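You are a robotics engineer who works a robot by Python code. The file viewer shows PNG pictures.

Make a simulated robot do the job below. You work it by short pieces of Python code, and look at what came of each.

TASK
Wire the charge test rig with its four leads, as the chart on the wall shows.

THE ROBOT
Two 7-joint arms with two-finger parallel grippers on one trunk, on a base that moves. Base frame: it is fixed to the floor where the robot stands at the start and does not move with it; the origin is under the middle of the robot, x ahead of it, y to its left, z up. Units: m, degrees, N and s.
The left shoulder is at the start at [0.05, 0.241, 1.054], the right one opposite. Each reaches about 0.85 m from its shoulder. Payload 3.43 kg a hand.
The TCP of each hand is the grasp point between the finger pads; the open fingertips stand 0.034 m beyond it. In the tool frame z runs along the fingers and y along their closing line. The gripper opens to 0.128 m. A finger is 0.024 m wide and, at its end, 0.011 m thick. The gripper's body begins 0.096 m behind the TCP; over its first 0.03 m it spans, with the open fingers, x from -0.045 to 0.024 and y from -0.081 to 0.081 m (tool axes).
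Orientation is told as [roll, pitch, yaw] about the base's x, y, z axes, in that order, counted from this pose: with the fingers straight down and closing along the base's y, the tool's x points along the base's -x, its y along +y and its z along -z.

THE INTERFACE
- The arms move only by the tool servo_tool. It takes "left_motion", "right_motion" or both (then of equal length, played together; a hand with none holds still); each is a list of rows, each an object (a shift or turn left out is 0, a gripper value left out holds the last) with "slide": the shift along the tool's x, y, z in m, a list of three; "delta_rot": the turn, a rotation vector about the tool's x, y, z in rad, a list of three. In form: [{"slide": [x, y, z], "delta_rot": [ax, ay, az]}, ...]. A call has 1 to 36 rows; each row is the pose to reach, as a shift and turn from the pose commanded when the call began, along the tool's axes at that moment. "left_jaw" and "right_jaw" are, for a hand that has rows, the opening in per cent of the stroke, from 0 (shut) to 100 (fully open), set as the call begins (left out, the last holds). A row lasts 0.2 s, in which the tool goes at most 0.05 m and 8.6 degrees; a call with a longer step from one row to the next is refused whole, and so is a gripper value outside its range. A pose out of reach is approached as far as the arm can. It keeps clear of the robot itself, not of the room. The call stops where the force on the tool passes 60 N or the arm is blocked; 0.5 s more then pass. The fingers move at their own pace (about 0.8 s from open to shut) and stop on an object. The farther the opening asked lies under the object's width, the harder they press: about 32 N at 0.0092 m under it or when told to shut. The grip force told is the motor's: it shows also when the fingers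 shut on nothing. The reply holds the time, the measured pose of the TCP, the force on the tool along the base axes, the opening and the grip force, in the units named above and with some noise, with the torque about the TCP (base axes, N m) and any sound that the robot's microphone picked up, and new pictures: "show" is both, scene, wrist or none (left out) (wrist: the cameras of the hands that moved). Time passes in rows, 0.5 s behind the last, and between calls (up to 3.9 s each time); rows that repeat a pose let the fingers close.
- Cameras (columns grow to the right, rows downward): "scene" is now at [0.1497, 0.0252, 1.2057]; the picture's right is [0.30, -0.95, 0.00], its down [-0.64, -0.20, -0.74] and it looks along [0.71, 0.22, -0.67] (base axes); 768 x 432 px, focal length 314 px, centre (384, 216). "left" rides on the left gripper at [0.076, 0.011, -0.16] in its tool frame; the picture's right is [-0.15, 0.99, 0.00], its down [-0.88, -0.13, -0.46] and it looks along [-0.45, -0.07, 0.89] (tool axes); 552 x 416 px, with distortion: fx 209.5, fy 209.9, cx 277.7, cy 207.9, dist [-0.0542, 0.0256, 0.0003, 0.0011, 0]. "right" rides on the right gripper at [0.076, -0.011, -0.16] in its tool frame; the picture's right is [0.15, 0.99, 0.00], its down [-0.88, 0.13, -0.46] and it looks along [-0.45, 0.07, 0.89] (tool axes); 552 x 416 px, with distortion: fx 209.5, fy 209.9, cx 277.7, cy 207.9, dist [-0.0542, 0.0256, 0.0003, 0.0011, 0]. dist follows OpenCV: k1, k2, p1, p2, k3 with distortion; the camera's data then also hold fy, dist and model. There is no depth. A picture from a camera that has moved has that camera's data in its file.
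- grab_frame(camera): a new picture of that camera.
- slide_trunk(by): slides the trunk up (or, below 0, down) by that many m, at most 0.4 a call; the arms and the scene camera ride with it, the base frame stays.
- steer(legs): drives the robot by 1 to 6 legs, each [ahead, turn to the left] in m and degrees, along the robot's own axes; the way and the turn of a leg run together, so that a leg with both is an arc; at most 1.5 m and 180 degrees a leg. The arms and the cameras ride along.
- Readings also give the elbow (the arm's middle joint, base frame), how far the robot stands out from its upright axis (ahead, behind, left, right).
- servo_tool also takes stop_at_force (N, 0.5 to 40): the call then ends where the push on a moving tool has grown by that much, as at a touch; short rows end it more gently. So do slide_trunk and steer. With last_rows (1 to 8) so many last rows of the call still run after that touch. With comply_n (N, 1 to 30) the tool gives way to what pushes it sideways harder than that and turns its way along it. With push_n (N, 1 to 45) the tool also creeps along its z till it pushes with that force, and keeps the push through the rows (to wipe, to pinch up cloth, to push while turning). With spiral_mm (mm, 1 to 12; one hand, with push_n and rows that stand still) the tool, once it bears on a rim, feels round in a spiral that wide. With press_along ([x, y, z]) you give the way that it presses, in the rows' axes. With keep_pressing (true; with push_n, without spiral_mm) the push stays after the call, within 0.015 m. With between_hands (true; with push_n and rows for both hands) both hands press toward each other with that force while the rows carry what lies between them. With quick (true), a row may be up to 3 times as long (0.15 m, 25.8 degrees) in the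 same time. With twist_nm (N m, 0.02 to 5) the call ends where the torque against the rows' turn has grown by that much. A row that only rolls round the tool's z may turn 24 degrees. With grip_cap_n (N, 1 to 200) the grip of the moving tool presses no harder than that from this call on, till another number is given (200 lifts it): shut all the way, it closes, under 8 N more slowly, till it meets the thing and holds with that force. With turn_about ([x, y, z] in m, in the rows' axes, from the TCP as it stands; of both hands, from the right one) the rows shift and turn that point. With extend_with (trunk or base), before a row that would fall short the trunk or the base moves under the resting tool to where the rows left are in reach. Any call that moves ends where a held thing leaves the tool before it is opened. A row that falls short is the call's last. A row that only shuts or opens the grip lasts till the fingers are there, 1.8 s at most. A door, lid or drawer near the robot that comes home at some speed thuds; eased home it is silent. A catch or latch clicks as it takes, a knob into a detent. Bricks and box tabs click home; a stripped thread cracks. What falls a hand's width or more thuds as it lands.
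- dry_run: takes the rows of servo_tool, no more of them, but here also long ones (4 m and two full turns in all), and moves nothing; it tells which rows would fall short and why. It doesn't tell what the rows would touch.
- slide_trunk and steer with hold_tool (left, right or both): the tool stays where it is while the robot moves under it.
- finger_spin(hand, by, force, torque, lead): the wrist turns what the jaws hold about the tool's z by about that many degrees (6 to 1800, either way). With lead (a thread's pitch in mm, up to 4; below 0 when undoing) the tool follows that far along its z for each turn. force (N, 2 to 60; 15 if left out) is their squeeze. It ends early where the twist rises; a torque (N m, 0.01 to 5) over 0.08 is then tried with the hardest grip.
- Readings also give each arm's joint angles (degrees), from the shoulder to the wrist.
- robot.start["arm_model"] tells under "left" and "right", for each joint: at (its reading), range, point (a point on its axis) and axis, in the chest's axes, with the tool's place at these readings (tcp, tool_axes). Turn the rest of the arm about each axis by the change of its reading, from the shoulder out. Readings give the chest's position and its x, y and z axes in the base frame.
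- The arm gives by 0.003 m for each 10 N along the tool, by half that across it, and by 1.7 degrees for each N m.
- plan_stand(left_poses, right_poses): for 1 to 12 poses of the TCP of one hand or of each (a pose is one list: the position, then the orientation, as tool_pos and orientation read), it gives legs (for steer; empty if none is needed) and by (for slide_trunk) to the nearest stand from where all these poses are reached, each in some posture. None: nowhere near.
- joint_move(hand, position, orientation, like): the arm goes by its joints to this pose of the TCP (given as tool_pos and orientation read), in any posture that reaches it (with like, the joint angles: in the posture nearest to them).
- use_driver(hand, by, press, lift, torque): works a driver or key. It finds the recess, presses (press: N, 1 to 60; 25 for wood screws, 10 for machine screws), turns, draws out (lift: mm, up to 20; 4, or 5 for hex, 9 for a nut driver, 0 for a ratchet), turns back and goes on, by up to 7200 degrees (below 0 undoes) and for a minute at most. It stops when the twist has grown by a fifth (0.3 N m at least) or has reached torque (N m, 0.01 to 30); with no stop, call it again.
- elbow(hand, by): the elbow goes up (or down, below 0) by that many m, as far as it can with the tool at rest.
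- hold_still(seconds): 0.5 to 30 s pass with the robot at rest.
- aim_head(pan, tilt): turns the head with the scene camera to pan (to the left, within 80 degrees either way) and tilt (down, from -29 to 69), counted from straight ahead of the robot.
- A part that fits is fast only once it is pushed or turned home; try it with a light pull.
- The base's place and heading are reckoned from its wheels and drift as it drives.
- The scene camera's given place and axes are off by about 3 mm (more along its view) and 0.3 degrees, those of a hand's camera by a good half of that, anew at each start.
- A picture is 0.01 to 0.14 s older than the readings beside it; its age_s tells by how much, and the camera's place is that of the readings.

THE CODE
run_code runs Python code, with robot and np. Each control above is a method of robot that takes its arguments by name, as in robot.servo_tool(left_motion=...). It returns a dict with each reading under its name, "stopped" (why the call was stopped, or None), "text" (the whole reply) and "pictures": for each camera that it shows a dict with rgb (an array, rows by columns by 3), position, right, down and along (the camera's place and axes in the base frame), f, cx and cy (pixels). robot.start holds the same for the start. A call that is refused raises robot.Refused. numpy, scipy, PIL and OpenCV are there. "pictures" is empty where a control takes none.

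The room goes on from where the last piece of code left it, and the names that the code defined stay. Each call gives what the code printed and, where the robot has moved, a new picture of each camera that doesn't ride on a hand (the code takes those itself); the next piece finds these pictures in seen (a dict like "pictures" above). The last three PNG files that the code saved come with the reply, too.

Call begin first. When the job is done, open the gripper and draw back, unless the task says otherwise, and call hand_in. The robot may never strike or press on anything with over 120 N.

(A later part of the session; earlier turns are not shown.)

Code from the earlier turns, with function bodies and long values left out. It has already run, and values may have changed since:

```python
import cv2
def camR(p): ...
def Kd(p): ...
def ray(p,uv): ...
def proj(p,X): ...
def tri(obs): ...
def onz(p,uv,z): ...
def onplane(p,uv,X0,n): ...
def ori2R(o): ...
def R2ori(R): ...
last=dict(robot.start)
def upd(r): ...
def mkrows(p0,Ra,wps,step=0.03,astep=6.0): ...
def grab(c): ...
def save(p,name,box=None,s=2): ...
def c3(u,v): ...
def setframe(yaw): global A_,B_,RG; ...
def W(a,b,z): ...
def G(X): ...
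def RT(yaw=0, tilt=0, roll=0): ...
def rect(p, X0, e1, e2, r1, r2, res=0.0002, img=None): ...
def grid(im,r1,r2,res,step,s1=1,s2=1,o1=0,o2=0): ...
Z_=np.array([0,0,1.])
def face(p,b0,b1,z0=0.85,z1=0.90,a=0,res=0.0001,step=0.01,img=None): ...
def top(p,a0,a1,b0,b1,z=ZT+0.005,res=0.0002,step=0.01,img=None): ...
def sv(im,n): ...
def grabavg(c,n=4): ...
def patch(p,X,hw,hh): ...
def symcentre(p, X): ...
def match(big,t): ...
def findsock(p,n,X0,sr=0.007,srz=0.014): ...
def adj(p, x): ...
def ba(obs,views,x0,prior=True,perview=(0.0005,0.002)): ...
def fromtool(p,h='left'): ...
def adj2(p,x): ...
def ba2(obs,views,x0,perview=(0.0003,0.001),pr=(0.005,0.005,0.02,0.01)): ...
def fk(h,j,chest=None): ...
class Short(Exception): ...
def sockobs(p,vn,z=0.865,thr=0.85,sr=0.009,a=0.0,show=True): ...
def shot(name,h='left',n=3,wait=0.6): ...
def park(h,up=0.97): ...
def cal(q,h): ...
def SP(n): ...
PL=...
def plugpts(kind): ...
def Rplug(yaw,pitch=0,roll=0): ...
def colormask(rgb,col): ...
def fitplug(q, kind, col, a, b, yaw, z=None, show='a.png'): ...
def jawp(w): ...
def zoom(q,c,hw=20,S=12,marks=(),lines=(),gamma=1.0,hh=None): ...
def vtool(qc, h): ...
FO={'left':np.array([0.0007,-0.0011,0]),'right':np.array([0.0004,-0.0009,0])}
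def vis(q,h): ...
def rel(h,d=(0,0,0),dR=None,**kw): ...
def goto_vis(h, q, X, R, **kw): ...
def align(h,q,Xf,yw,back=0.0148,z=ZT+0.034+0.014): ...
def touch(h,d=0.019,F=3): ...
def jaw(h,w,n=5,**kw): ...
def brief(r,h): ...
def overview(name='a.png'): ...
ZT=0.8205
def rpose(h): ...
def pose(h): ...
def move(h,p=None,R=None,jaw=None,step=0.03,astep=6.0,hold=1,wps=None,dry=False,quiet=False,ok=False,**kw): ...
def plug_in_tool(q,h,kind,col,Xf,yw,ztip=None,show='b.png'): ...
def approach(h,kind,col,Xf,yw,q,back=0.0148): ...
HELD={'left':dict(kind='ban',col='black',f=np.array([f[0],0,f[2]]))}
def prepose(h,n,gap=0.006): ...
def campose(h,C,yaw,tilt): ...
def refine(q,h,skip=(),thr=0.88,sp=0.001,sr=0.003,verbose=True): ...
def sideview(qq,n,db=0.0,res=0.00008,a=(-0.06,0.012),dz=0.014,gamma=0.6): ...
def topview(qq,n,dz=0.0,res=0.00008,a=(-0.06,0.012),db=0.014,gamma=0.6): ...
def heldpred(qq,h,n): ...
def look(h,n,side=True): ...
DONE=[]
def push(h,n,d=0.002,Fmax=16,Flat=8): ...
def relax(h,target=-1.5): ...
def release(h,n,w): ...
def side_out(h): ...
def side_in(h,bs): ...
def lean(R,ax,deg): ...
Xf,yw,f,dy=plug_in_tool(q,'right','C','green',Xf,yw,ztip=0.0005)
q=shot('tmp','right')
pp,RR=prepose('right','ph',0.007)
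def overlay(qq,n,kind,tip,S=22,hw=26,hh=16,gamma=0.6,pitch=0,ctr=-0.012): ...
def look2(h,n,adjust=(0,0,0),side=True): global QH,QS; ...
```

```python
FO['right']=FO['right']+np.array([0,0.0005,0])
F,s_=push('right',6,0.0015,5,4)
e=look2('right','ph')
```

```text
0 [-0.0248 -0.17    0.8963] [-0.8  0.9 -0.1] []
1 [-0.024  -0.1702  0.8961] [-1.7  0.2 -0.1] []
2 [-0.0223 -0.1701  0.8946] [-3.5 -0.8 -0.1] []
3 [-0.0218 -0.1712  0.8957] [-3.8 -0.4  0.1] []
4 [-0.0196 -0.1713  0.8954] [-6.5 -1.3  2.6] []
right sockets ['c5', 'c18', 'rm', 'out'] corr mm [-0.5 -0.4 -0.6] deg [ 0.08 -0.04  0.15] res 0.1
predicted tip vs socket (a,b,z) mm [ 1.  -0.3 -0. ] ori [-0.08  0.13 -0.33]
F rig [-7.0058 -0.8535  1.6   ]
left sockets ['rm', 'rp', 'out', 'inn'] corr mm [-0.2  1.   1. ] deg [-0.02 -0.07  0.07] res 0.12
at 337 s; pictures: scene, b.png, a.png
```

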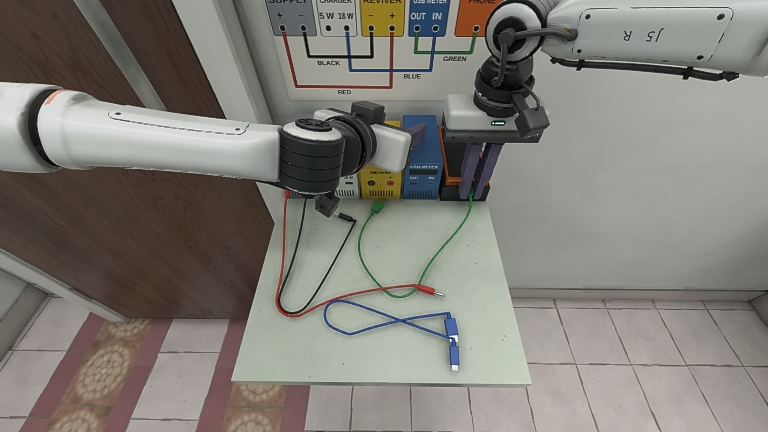

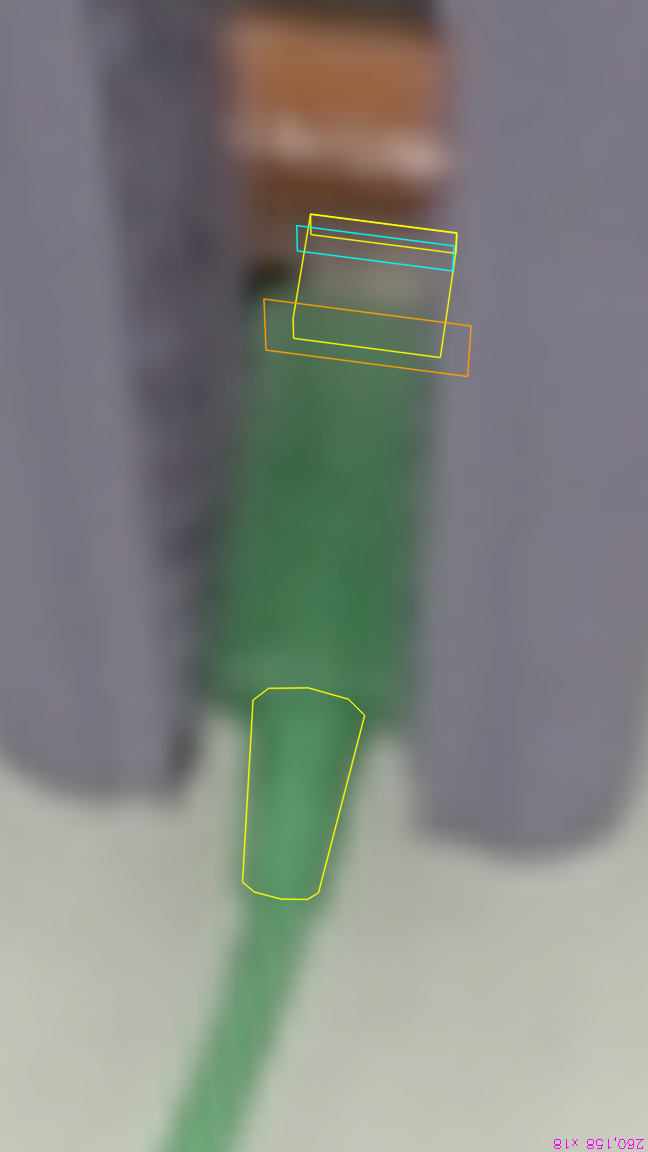

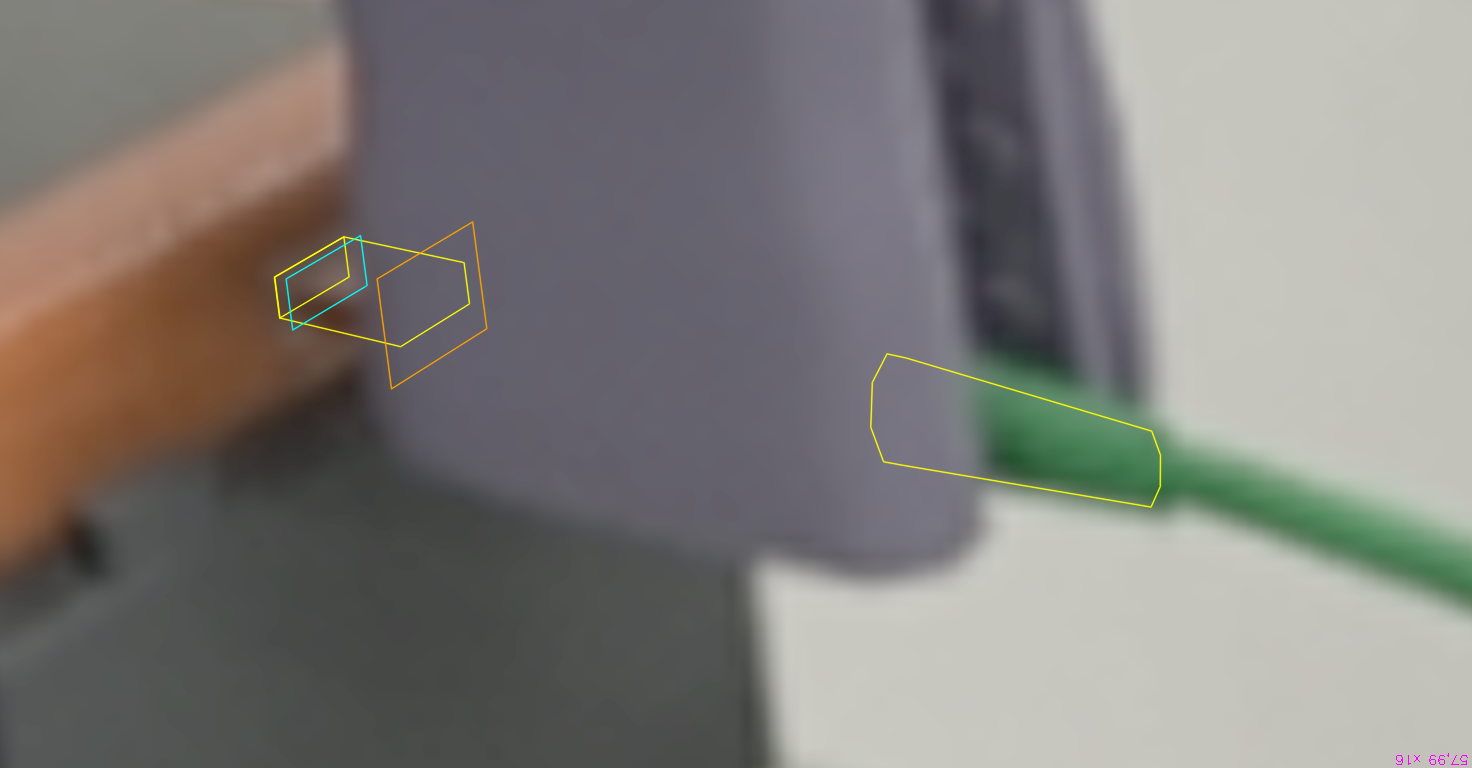

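```python
def push(h,n,d=0.002,Fmax=16,Flat=8,follow=True):
    snap=False;dd=np.zeros(2)
    for i in range(n):
        r=rel(h,(d,dd[0],dd[1]),step=0.001,hold=4,quiet=True)
        F=np.array(r[h+'_ft_force'])@RG;hd=[l for l in r['text'].split('\n') if 'heard' in l];snap|=bool(hd)
        print(i,G(r[h+'_tool_pos']),np.round(F,1),hd)
        if follow: dd=np.clip(np.where(np.abs(F[1:])>1.5,F[1:]/12000,0),-0.0003,0.0003)
        if F[0]<-Fmax or abs(F[1])>Flat or abs(F[2])>Flat: break
    return F,snap
F,s_=push('right',6,0.0012,12,6)
e=look2('right','ph')
```

```text
0 [-0.0197 -0.1712  0.8944] [-7.9  0.1  2. ] []
1 [-0.0194 -0.1711  0.8945] [-8.4 -0.9  1. ] []
2 [-0.018  -0.1696  0.8962] [-9.  -2.4  1. ] []
3 [-0.0169 -0.1701  0.8961] [-7.6 -0.5  0.9] ['heard: snap']
4 [-0.0164 -0.1701  0.8962] [-9.2  0.9  1.1] []
5 [-0.0154 -0.1708  0.896 ] [-11.2   0.6   0.4] []
right sockets ['c5', 'c18', 'rm'] corr mm [-0.3 -1.  -0.1] deg [ 0.04  0.01 -0.03] res 0.09
predicted tip vs socket (a,b,z) mm [ 6.  -0.2  0.3] ori [-0.14  0.78 -0.07]
F rig [-10.6944  -0.3594   1.6   ]
left sockets ['rm', 'rp', 'out', 'inn'] corr mm [-0.2  0.7  0.6] deg [-0.01 -0.04  0.05] res 0.11
at 346 s; pictures: scene, b.png, a.png
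```

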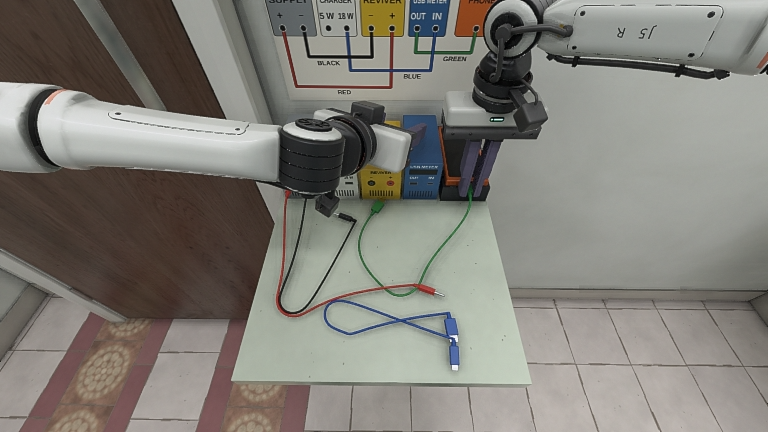

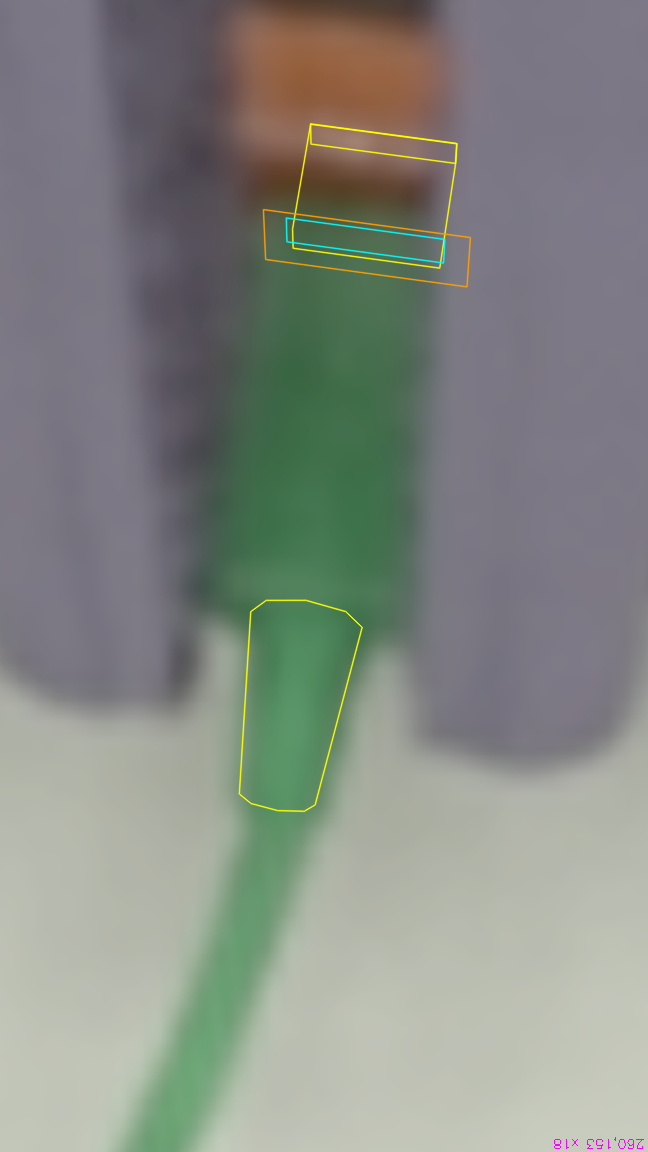

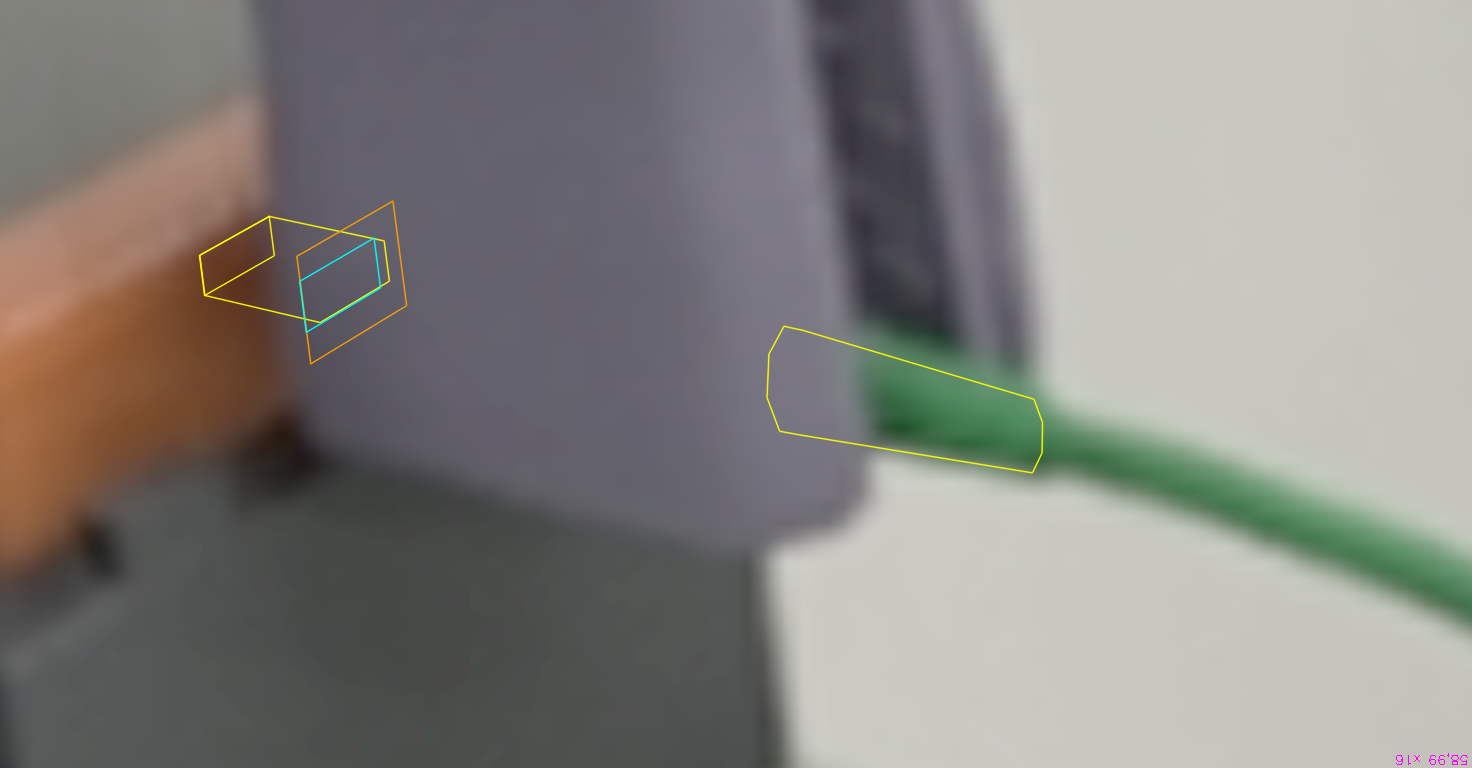

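```python
F,s_=push('right',3,0.001,14,6)
QH=refine(shot('tmp','right'),'right',skip=('ph',)+tuple(DONE));heldpred(QH,'right','ph')
release('right','ph',0.017)
rel('right',(-0.02,-0.02,0.04),quiet=True)
QS=refine(shot('tmp2','left'),'left',skip=DONE);sv(np.ascontiguousarray(overlay(QS,'ph','C',(0.0066,0,0),S=16,hw=46,hh=24,ctr=-0.02)),'a.png')
```

```text
0 [-0.0152 -0.1707  0.896 ] [-12.8  -1.4   1.9] []
1 [-0.0152 -0.1706  0.896 ] [-13.1  -0.8   0.8] []
2 [-0.015  -0.1706  0.8961] [-16.8  -0.8   1.9] []
right sockets ['c5', 'c18', 'rm'] corr mm [-0.3 -0.2 -0.2] deg [ 0.04 -0.    0.  ] res 0.04
predicted tip vs socket (a,b,z) mm [ 6.2 -0.3  0.3] ori [-0.27  1.19 -0.06]
relax [-5.3 -0.4  0.3] [-5.  -2.  -0.9]
relax [-1.3 -0.4 -0.2] [-3.2  1.  -1.7]
relax [-0.6  0.2 -0.3] [-3.   1.3 -0.4]
t 355.3 right G [-0.0141 -0.1709  0.8947] ori [0.0, -0.2, 13.8] F [-0.4, -0.4, -0.9] T [-0.02, 0.0, 0.02] w 0.0167 gf 0.1
t 357.2 right G [-0.0176 -0.1725  0.9255] ori [0.0, -0.2, 13.8] F [0.1, 0.1, 0.4] T [-0.03, 0.02, 0.0] w 0.0167 gf 0.0
left sockets ['rm', 'rp', 'out', 'inn'] corr mm [0.2 1.1 0.5] deg [-0.01 -0.04  0.06] res 0.09
at 359 s; pictures: scene, a.png
```

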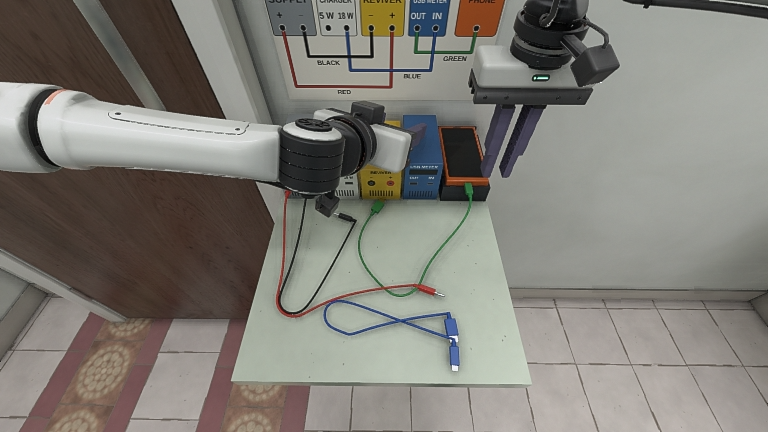

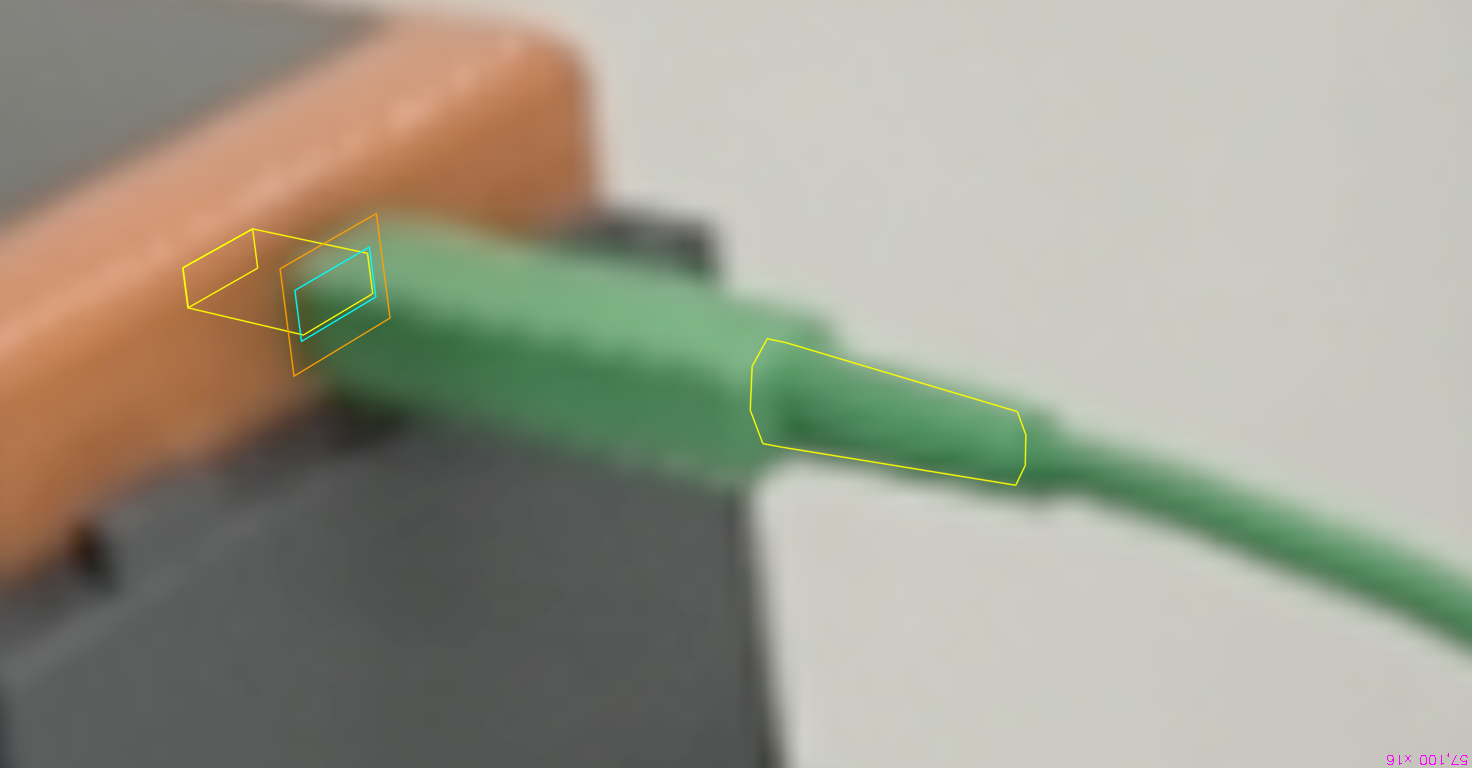

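```python
side_out('left')
move('right',wps=[(W(-0.07,-0.10,0.97),RT(-10)),(W(-0.055,0.0,0.95),RT(-25)),(W(-0.055,0.005,0.90),RT(-25))],jaw=jawp(0.026),step=0.02,quiet=True)
q=shot('tmp','right');qq=refine(q,'right',skip=DONE)
Xf,yw=fitplug(qq,'A','green',-0.02,-0.012,-28,show='b.png')
sv(top(qq,-0.10,0.02,-0.07,0.09,z=ZT+0.004,res=0.00013),'a.png')
```

```text
right sockets ['c5'] corr mm [-0.3 -0.1 -0.2] deg [ 0.04 -0.03 -0.01] res 0.01
plug front [-0.0122 -0.0156  0.8245] yaw -28.3 centre [-0.0219 -0.0104  0.8245]
at 367 s; pictures: scene, b.png, a.png
```

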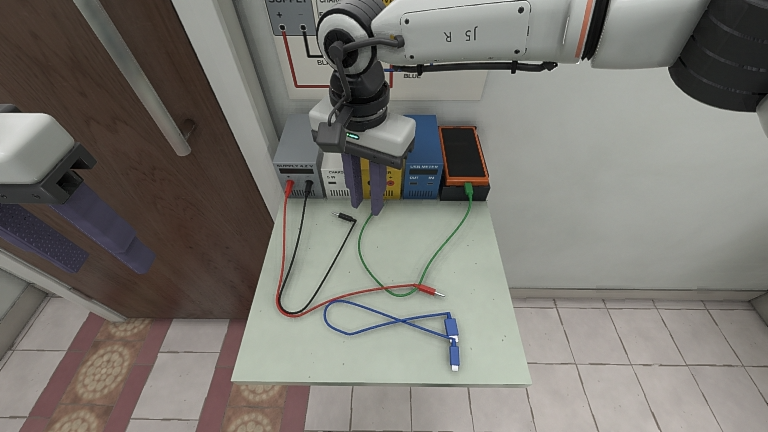

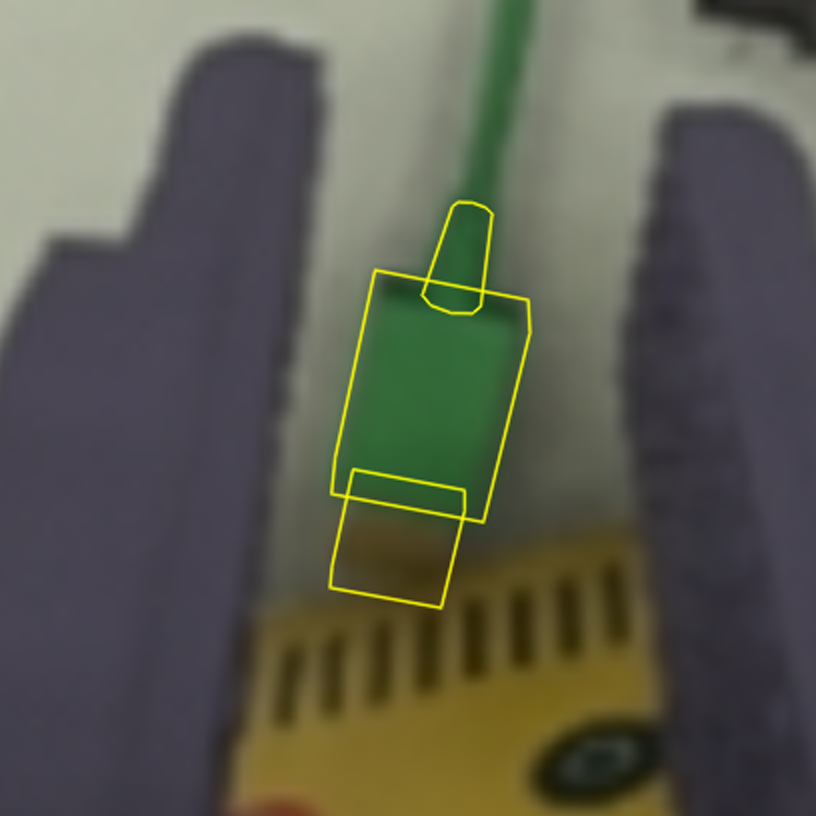

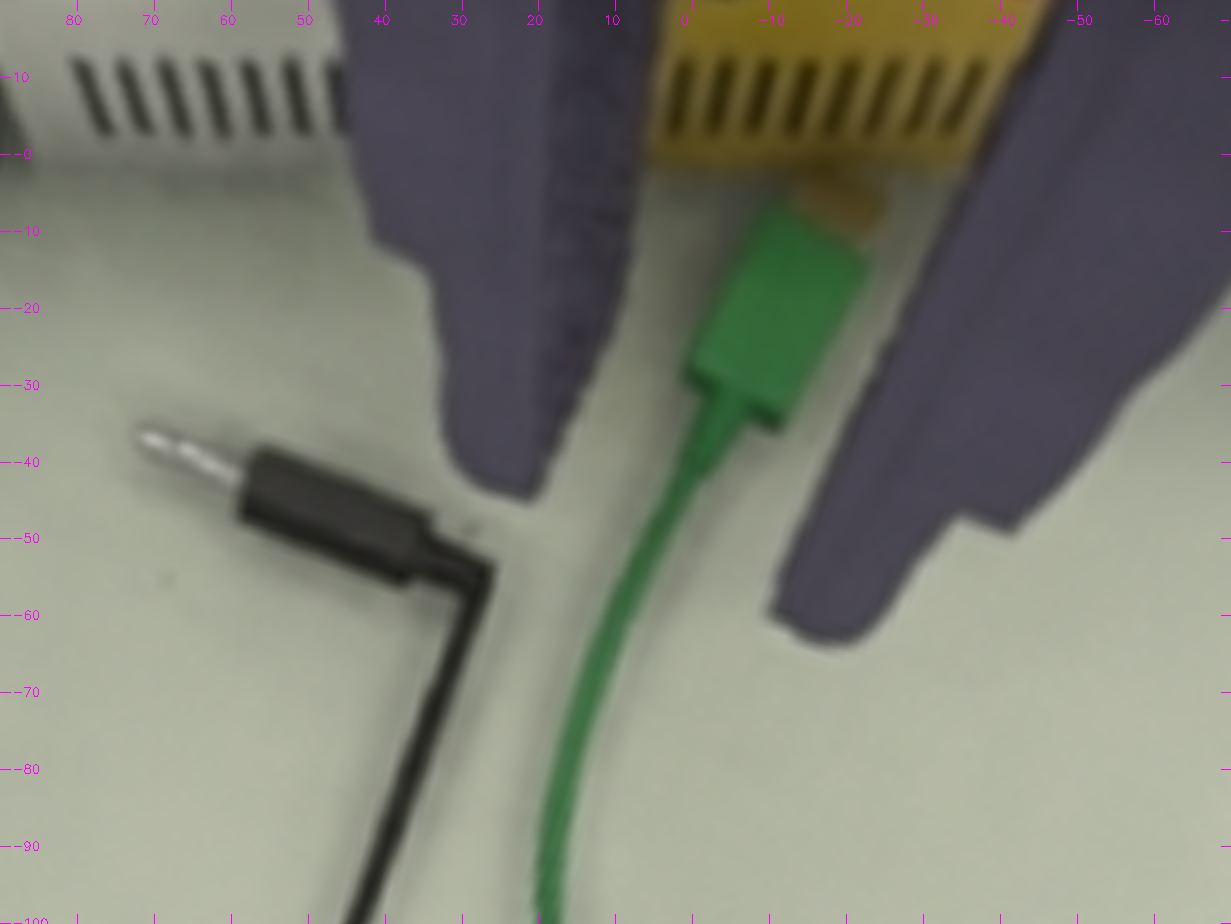

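```python
jaw('right',0.022)
X=Xf-Rplug(yw)[:,0]*0.0185;X[2]=ZT+0.034+0.014
t,Rv=vtool(qq,'right');t=t+Rv@FO['right'];p,Rp=pose('right')
Xb=X-A_*0.008
move('right',p+(Xb-t),RT(-25.5)@Rv.T@Rp,step=0.003,hold=0,stop_at_force=3)
r=rel('right',(0.008,0,0),step=0.001,hold=0,stop_at_force=2.5)
q=shot('tmp','right');Xf,yw,f,dy=plug_in_tool(q,'right','A','green',Xf,yw)
```

```text
t 368.1 right G [-0.0542  0.0058  0.8997] ori [0.1, -0.2, -11.5] F [-0.1, 0.2, 0.6] T [0.0, 0.0, 0.03] w 0.0219 gf 0.1
t 371.1 right G [-0.0363 -0.0054  0.8693] ori [0.0, -0.3, -12.0] F [0.4, 0.4, 0.2] T [0.04, 0.0, 0.01] w 0.0219 gf 0.1
t 373.1 right G [-0.0278 -0.007   0.8692] ori [0.0, -0.3, -12.0] F [-0.2, -0.5, -0.2] T [0.0, -0.01, 0.01] w 0.0219 gf 0.0
plug front [-0.0121 -0.0168  0.8245] yaw -28.8 centre [-0.0218 -0.0115  0.8245]
  front in tool [-0.0183 -0.0007  0.0438] dyaw -3.1
at 374 s; pictures: scene, b.png
```

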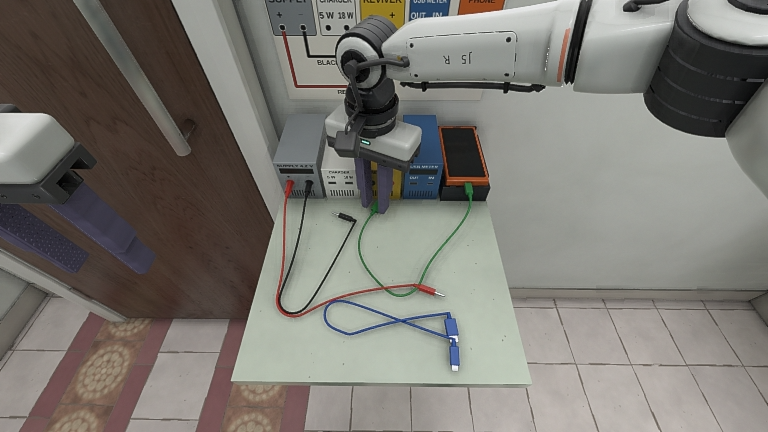

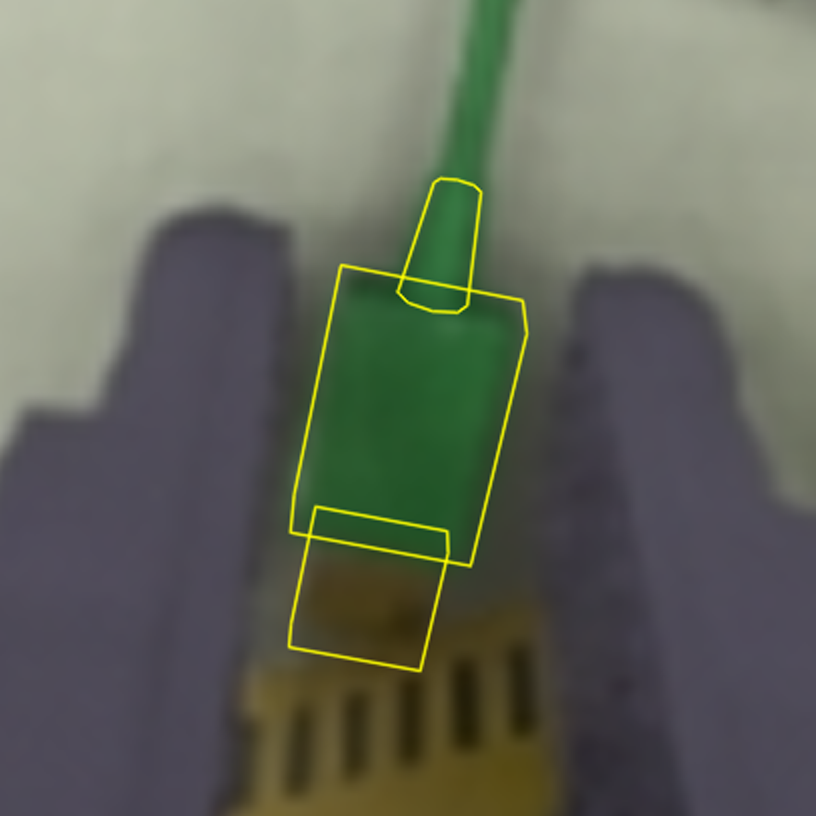

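```python
PL['A'].update(pin=0.0095,w=0.015,h=0.0075)
r=rel('right',(0,0,-0.019),step=0.0008,hold=0,stop_at_force=3)
rel('right',(0,0,0.0005),quiet=True)
q=shot('tmp','right');Xf,yw,f,dy=plug_in_tool(q,'right','A','green',Xf,yw,ztip=0.0005)
if pose('right')[0][2]<0.857:
    jaw('right',0.0)
    HELD['right']=dict(kind='A',col='green',f=np.array([f[0]-0.0003,0,f[2]]))
    p,R=pose('right')
    move('right',wps=[(p-A_*0.006+Z_*0.003,R),(p-A_*0.025+Z_*0.03-B_*0.01,RT(-15))],step=0.004,astep=2)
    q=shot('tmp','right');sv(zoom(q,(277,190),36,10,gamma=0.7,hh=44),'c.png')
```

```text
t 378.8 right G [-0.0271 -0.0054  0.8544] ori [0.0, -0.3, -12.0] F [0.2, -0.7, -0.2] T [-0.03, 0.02, -0.01] w 0.022 gf 0.2
   > stopped in row 23 (right hand): the force on the tool changed by as much as was asked; the commanded pose now lies on the row's line, as far along as the tool got
plug front [-0.0118 -0.0165  0.8225] yaw -28.9 centre [-0.0215 -0.0112  0.8225]
  front in tool [-0.0185 -0.0016  0.0308] dyaw -3.2
t 381.4 right G [-0.0276 -0.0066  0.854 ] ori [0.0, -0.3, -12.0] F [-0.9, 0.2, 0.1] T [0.03, 0.04, -0.03] w 0.0148 gf 32.1
t 384.1 right G [-0.0529 -0.0174  0.8857] ori [0.1, 0.0, -1.2] F [0.7, 0.0, 1.5] T [0.01, 0.0, 0.0] w 0.0148 gf 31.5
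at 385 s; pictures: scene, b.png, c.png
```

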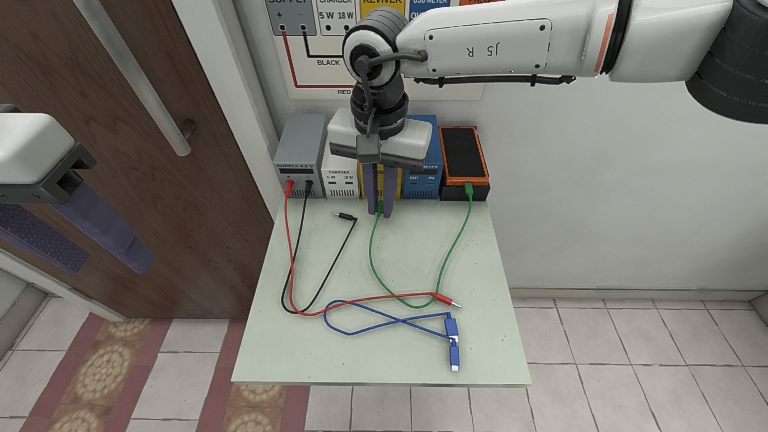

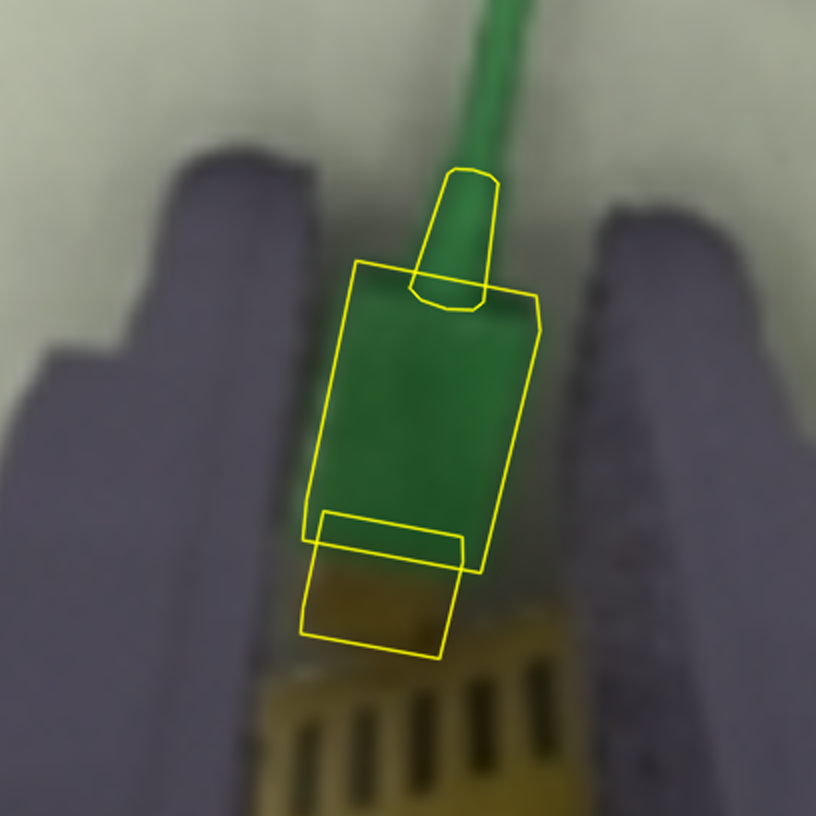

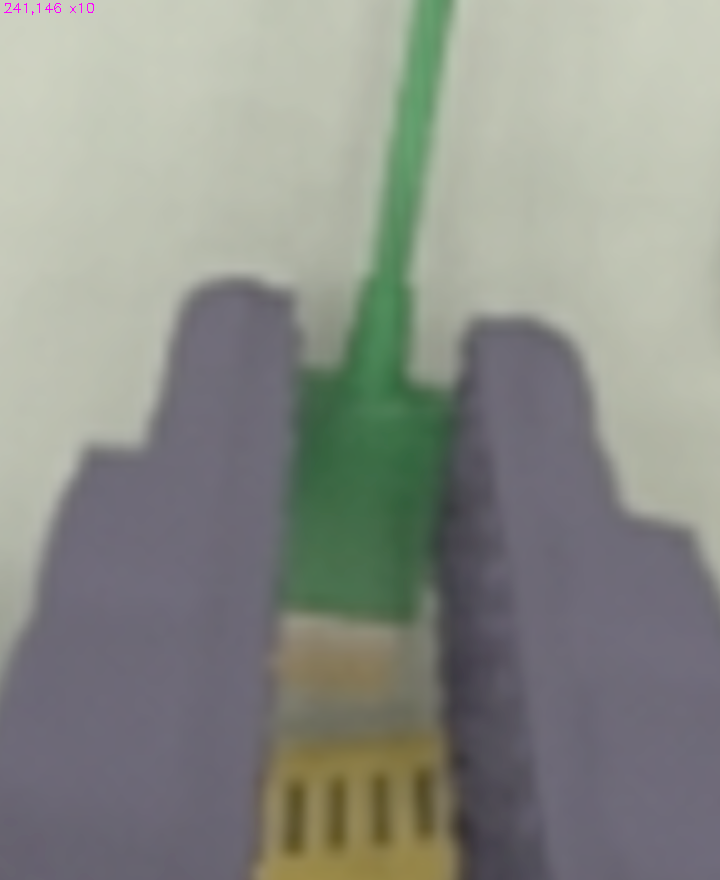

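```python
pp,RR=prepose('right','out',0.006)
move('right',wps=[(W(-0.042,-0.03,0.894),RT(-5)),(pp,RR)],step=0.005,astep=2)
qs=overview('c.png')
side_in('left',-0.072)
e=look2('right','out')
```

```text
t 388.3 right G [-0.0341 -0.0748  0.8937] ori [0.2, 0.0, 13.6] F [0.6, 1.0, -0.2] T [0.03, 0.0, -0.04] w 0.0148 gf 31.8
every row is in reach
t 392.0 left G [0.0428 0.055  0.9544] ori [0.8, -64.1, -11.8] F [0.1, 0.7, 0.3] T [0.0, 0.0, 0.05] w 0.0644 gf 0.1
right sockets ['c5', 'c18', 'rm'] corr mm [ 0.1 -0.8 -0.2] deg [ 0.01 -0.09  0.05] res 0.07
predicted tip vs socket (a,b,z) mm [-6.  -1.2 -0.8] ori [ 0.04 -0.01 -0.19]
F rig [-0.535   0.3373  0.1   ]
left sockets ['c5', 'c18', 'rm', 'rp'] corr mm [0.3 1.  0.5] deg [-0.    0.02  0.07] res 0.17
at 393 s; pictures: scene, c.png, b.png, a.png
```

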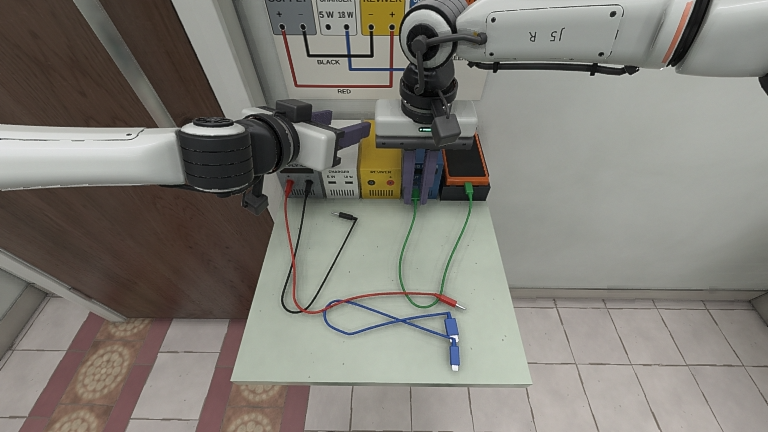

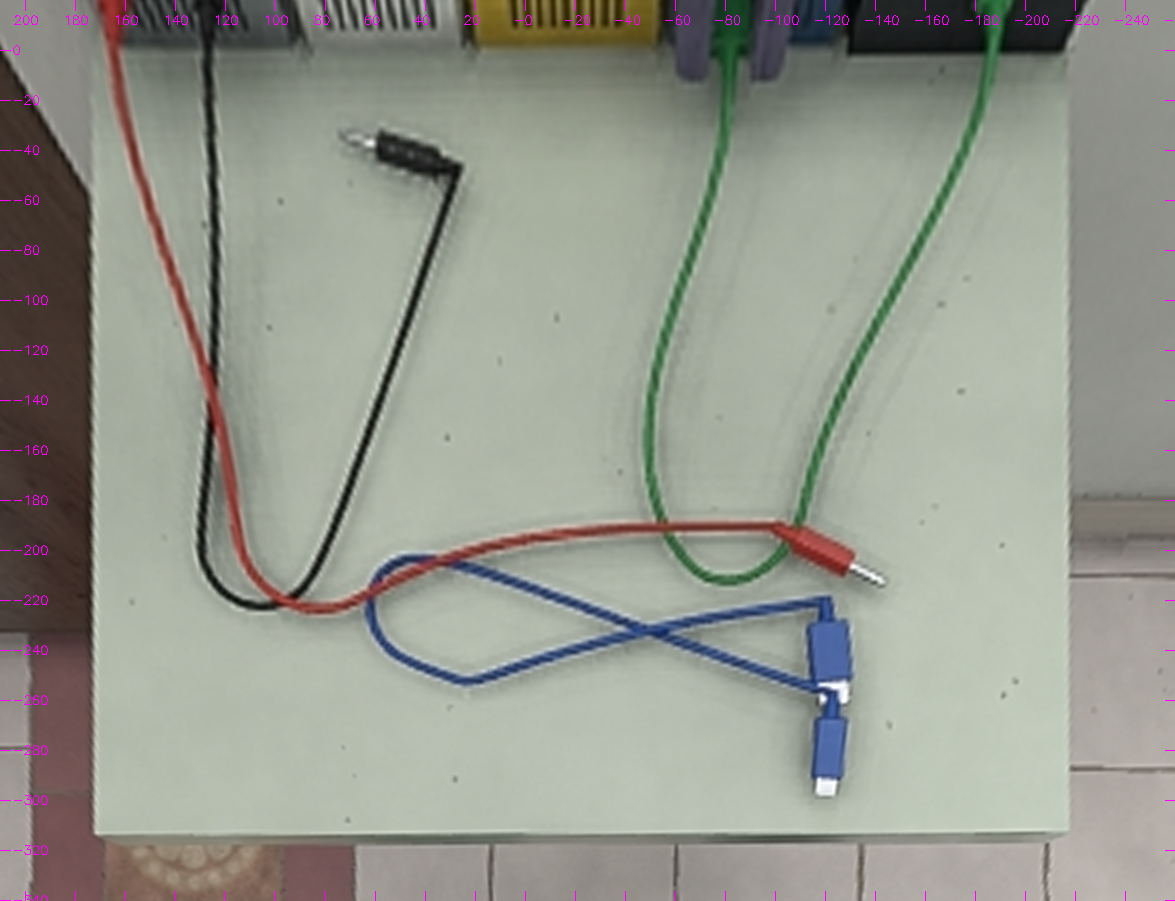

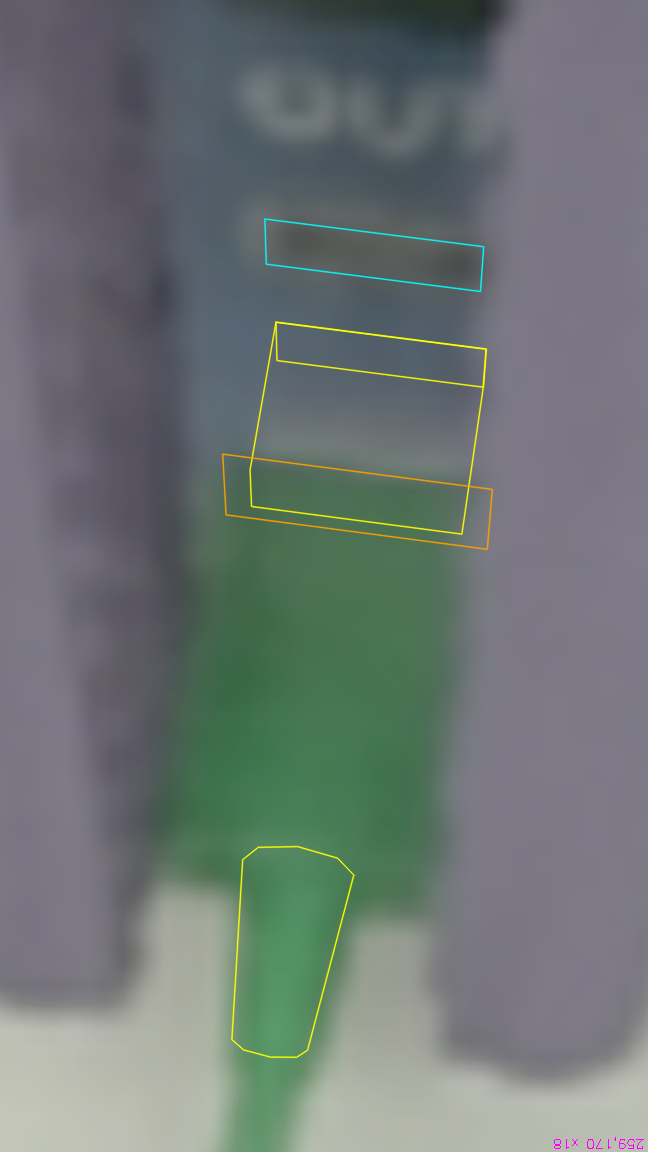

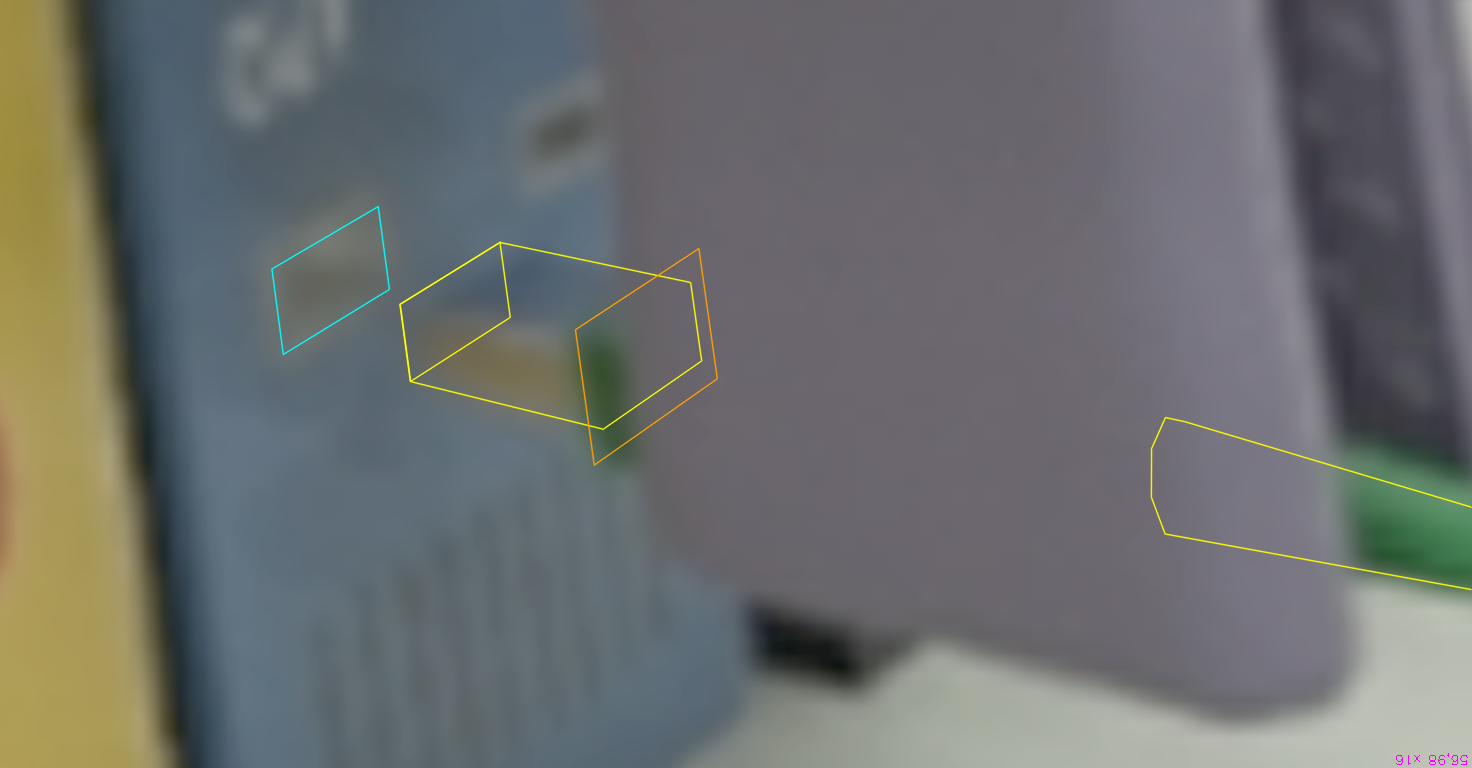

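```python
rel('right',(0.003,0.0011,0.0009),step=0.002,quiet=True)
e=look2('right','out')
if abs(e[1])<0.0006 and abs(e[2])<0.0007:
    F,s_=push('right',6,0.0015,6,4)
    e=look2('right','out')
```

```text
right sockets ['c5', 'c18', 'rm'] corr mm [ 0.1 -0.4 -0.1] deg [-0.   -0.05  0.06] res 0.06
predicted tip vs socket (a,b,z) mm [-2.8 -0.2  0.1] ori [ 0.07  0.03 -0.17]
F rig [ 0.075  -0.5333  0.3   ]
left sockets ['c5', 'c18', 'rm', 'rp'] corr mm [0.3 1.1 0.5] deg [-0.    0.02  0.08] res 0.17
0 [-0.0302 -0.0752  0.8955] [-0.4 -0.4  0.4] []
1 [-0.0282 -0.0745  0.8955] [-0.8  0.7 -0.1] []
2 [-0.0264 -0.0748  0.8953] [-1.6  1.1  0.4] []
3 [-0.0251 -0.0746  0.8964] [-3.2 -0.9 -0.2] []
4 [-0.0248 -0.0745  0.8964] [-4.3 -0.5  1.4] []
5 [-0.0245 -0.074   0.8942] [-5.5 -2.4  3.2] []
right sockets ['c5', 'c18', 'rm'] corr mm [-0.1  0.  -0.7] deg [ 0.05 -0.07  0.05] res 0.08
predicted tip vs socket (a,b,z) mm [ 3.7 -0.   0. ] ori [ 0.01  0.27 -0.22]
F rig [-5.5951 -1.8178  2.    ]
left sockets ['c5', 'c18', 'rm', 'rp'] corr mm [0.2 1.  0.6] deg [-0.01  0.02  0.06] res 0.16
at 402 s; pictures: scene, b.png, a.png
```

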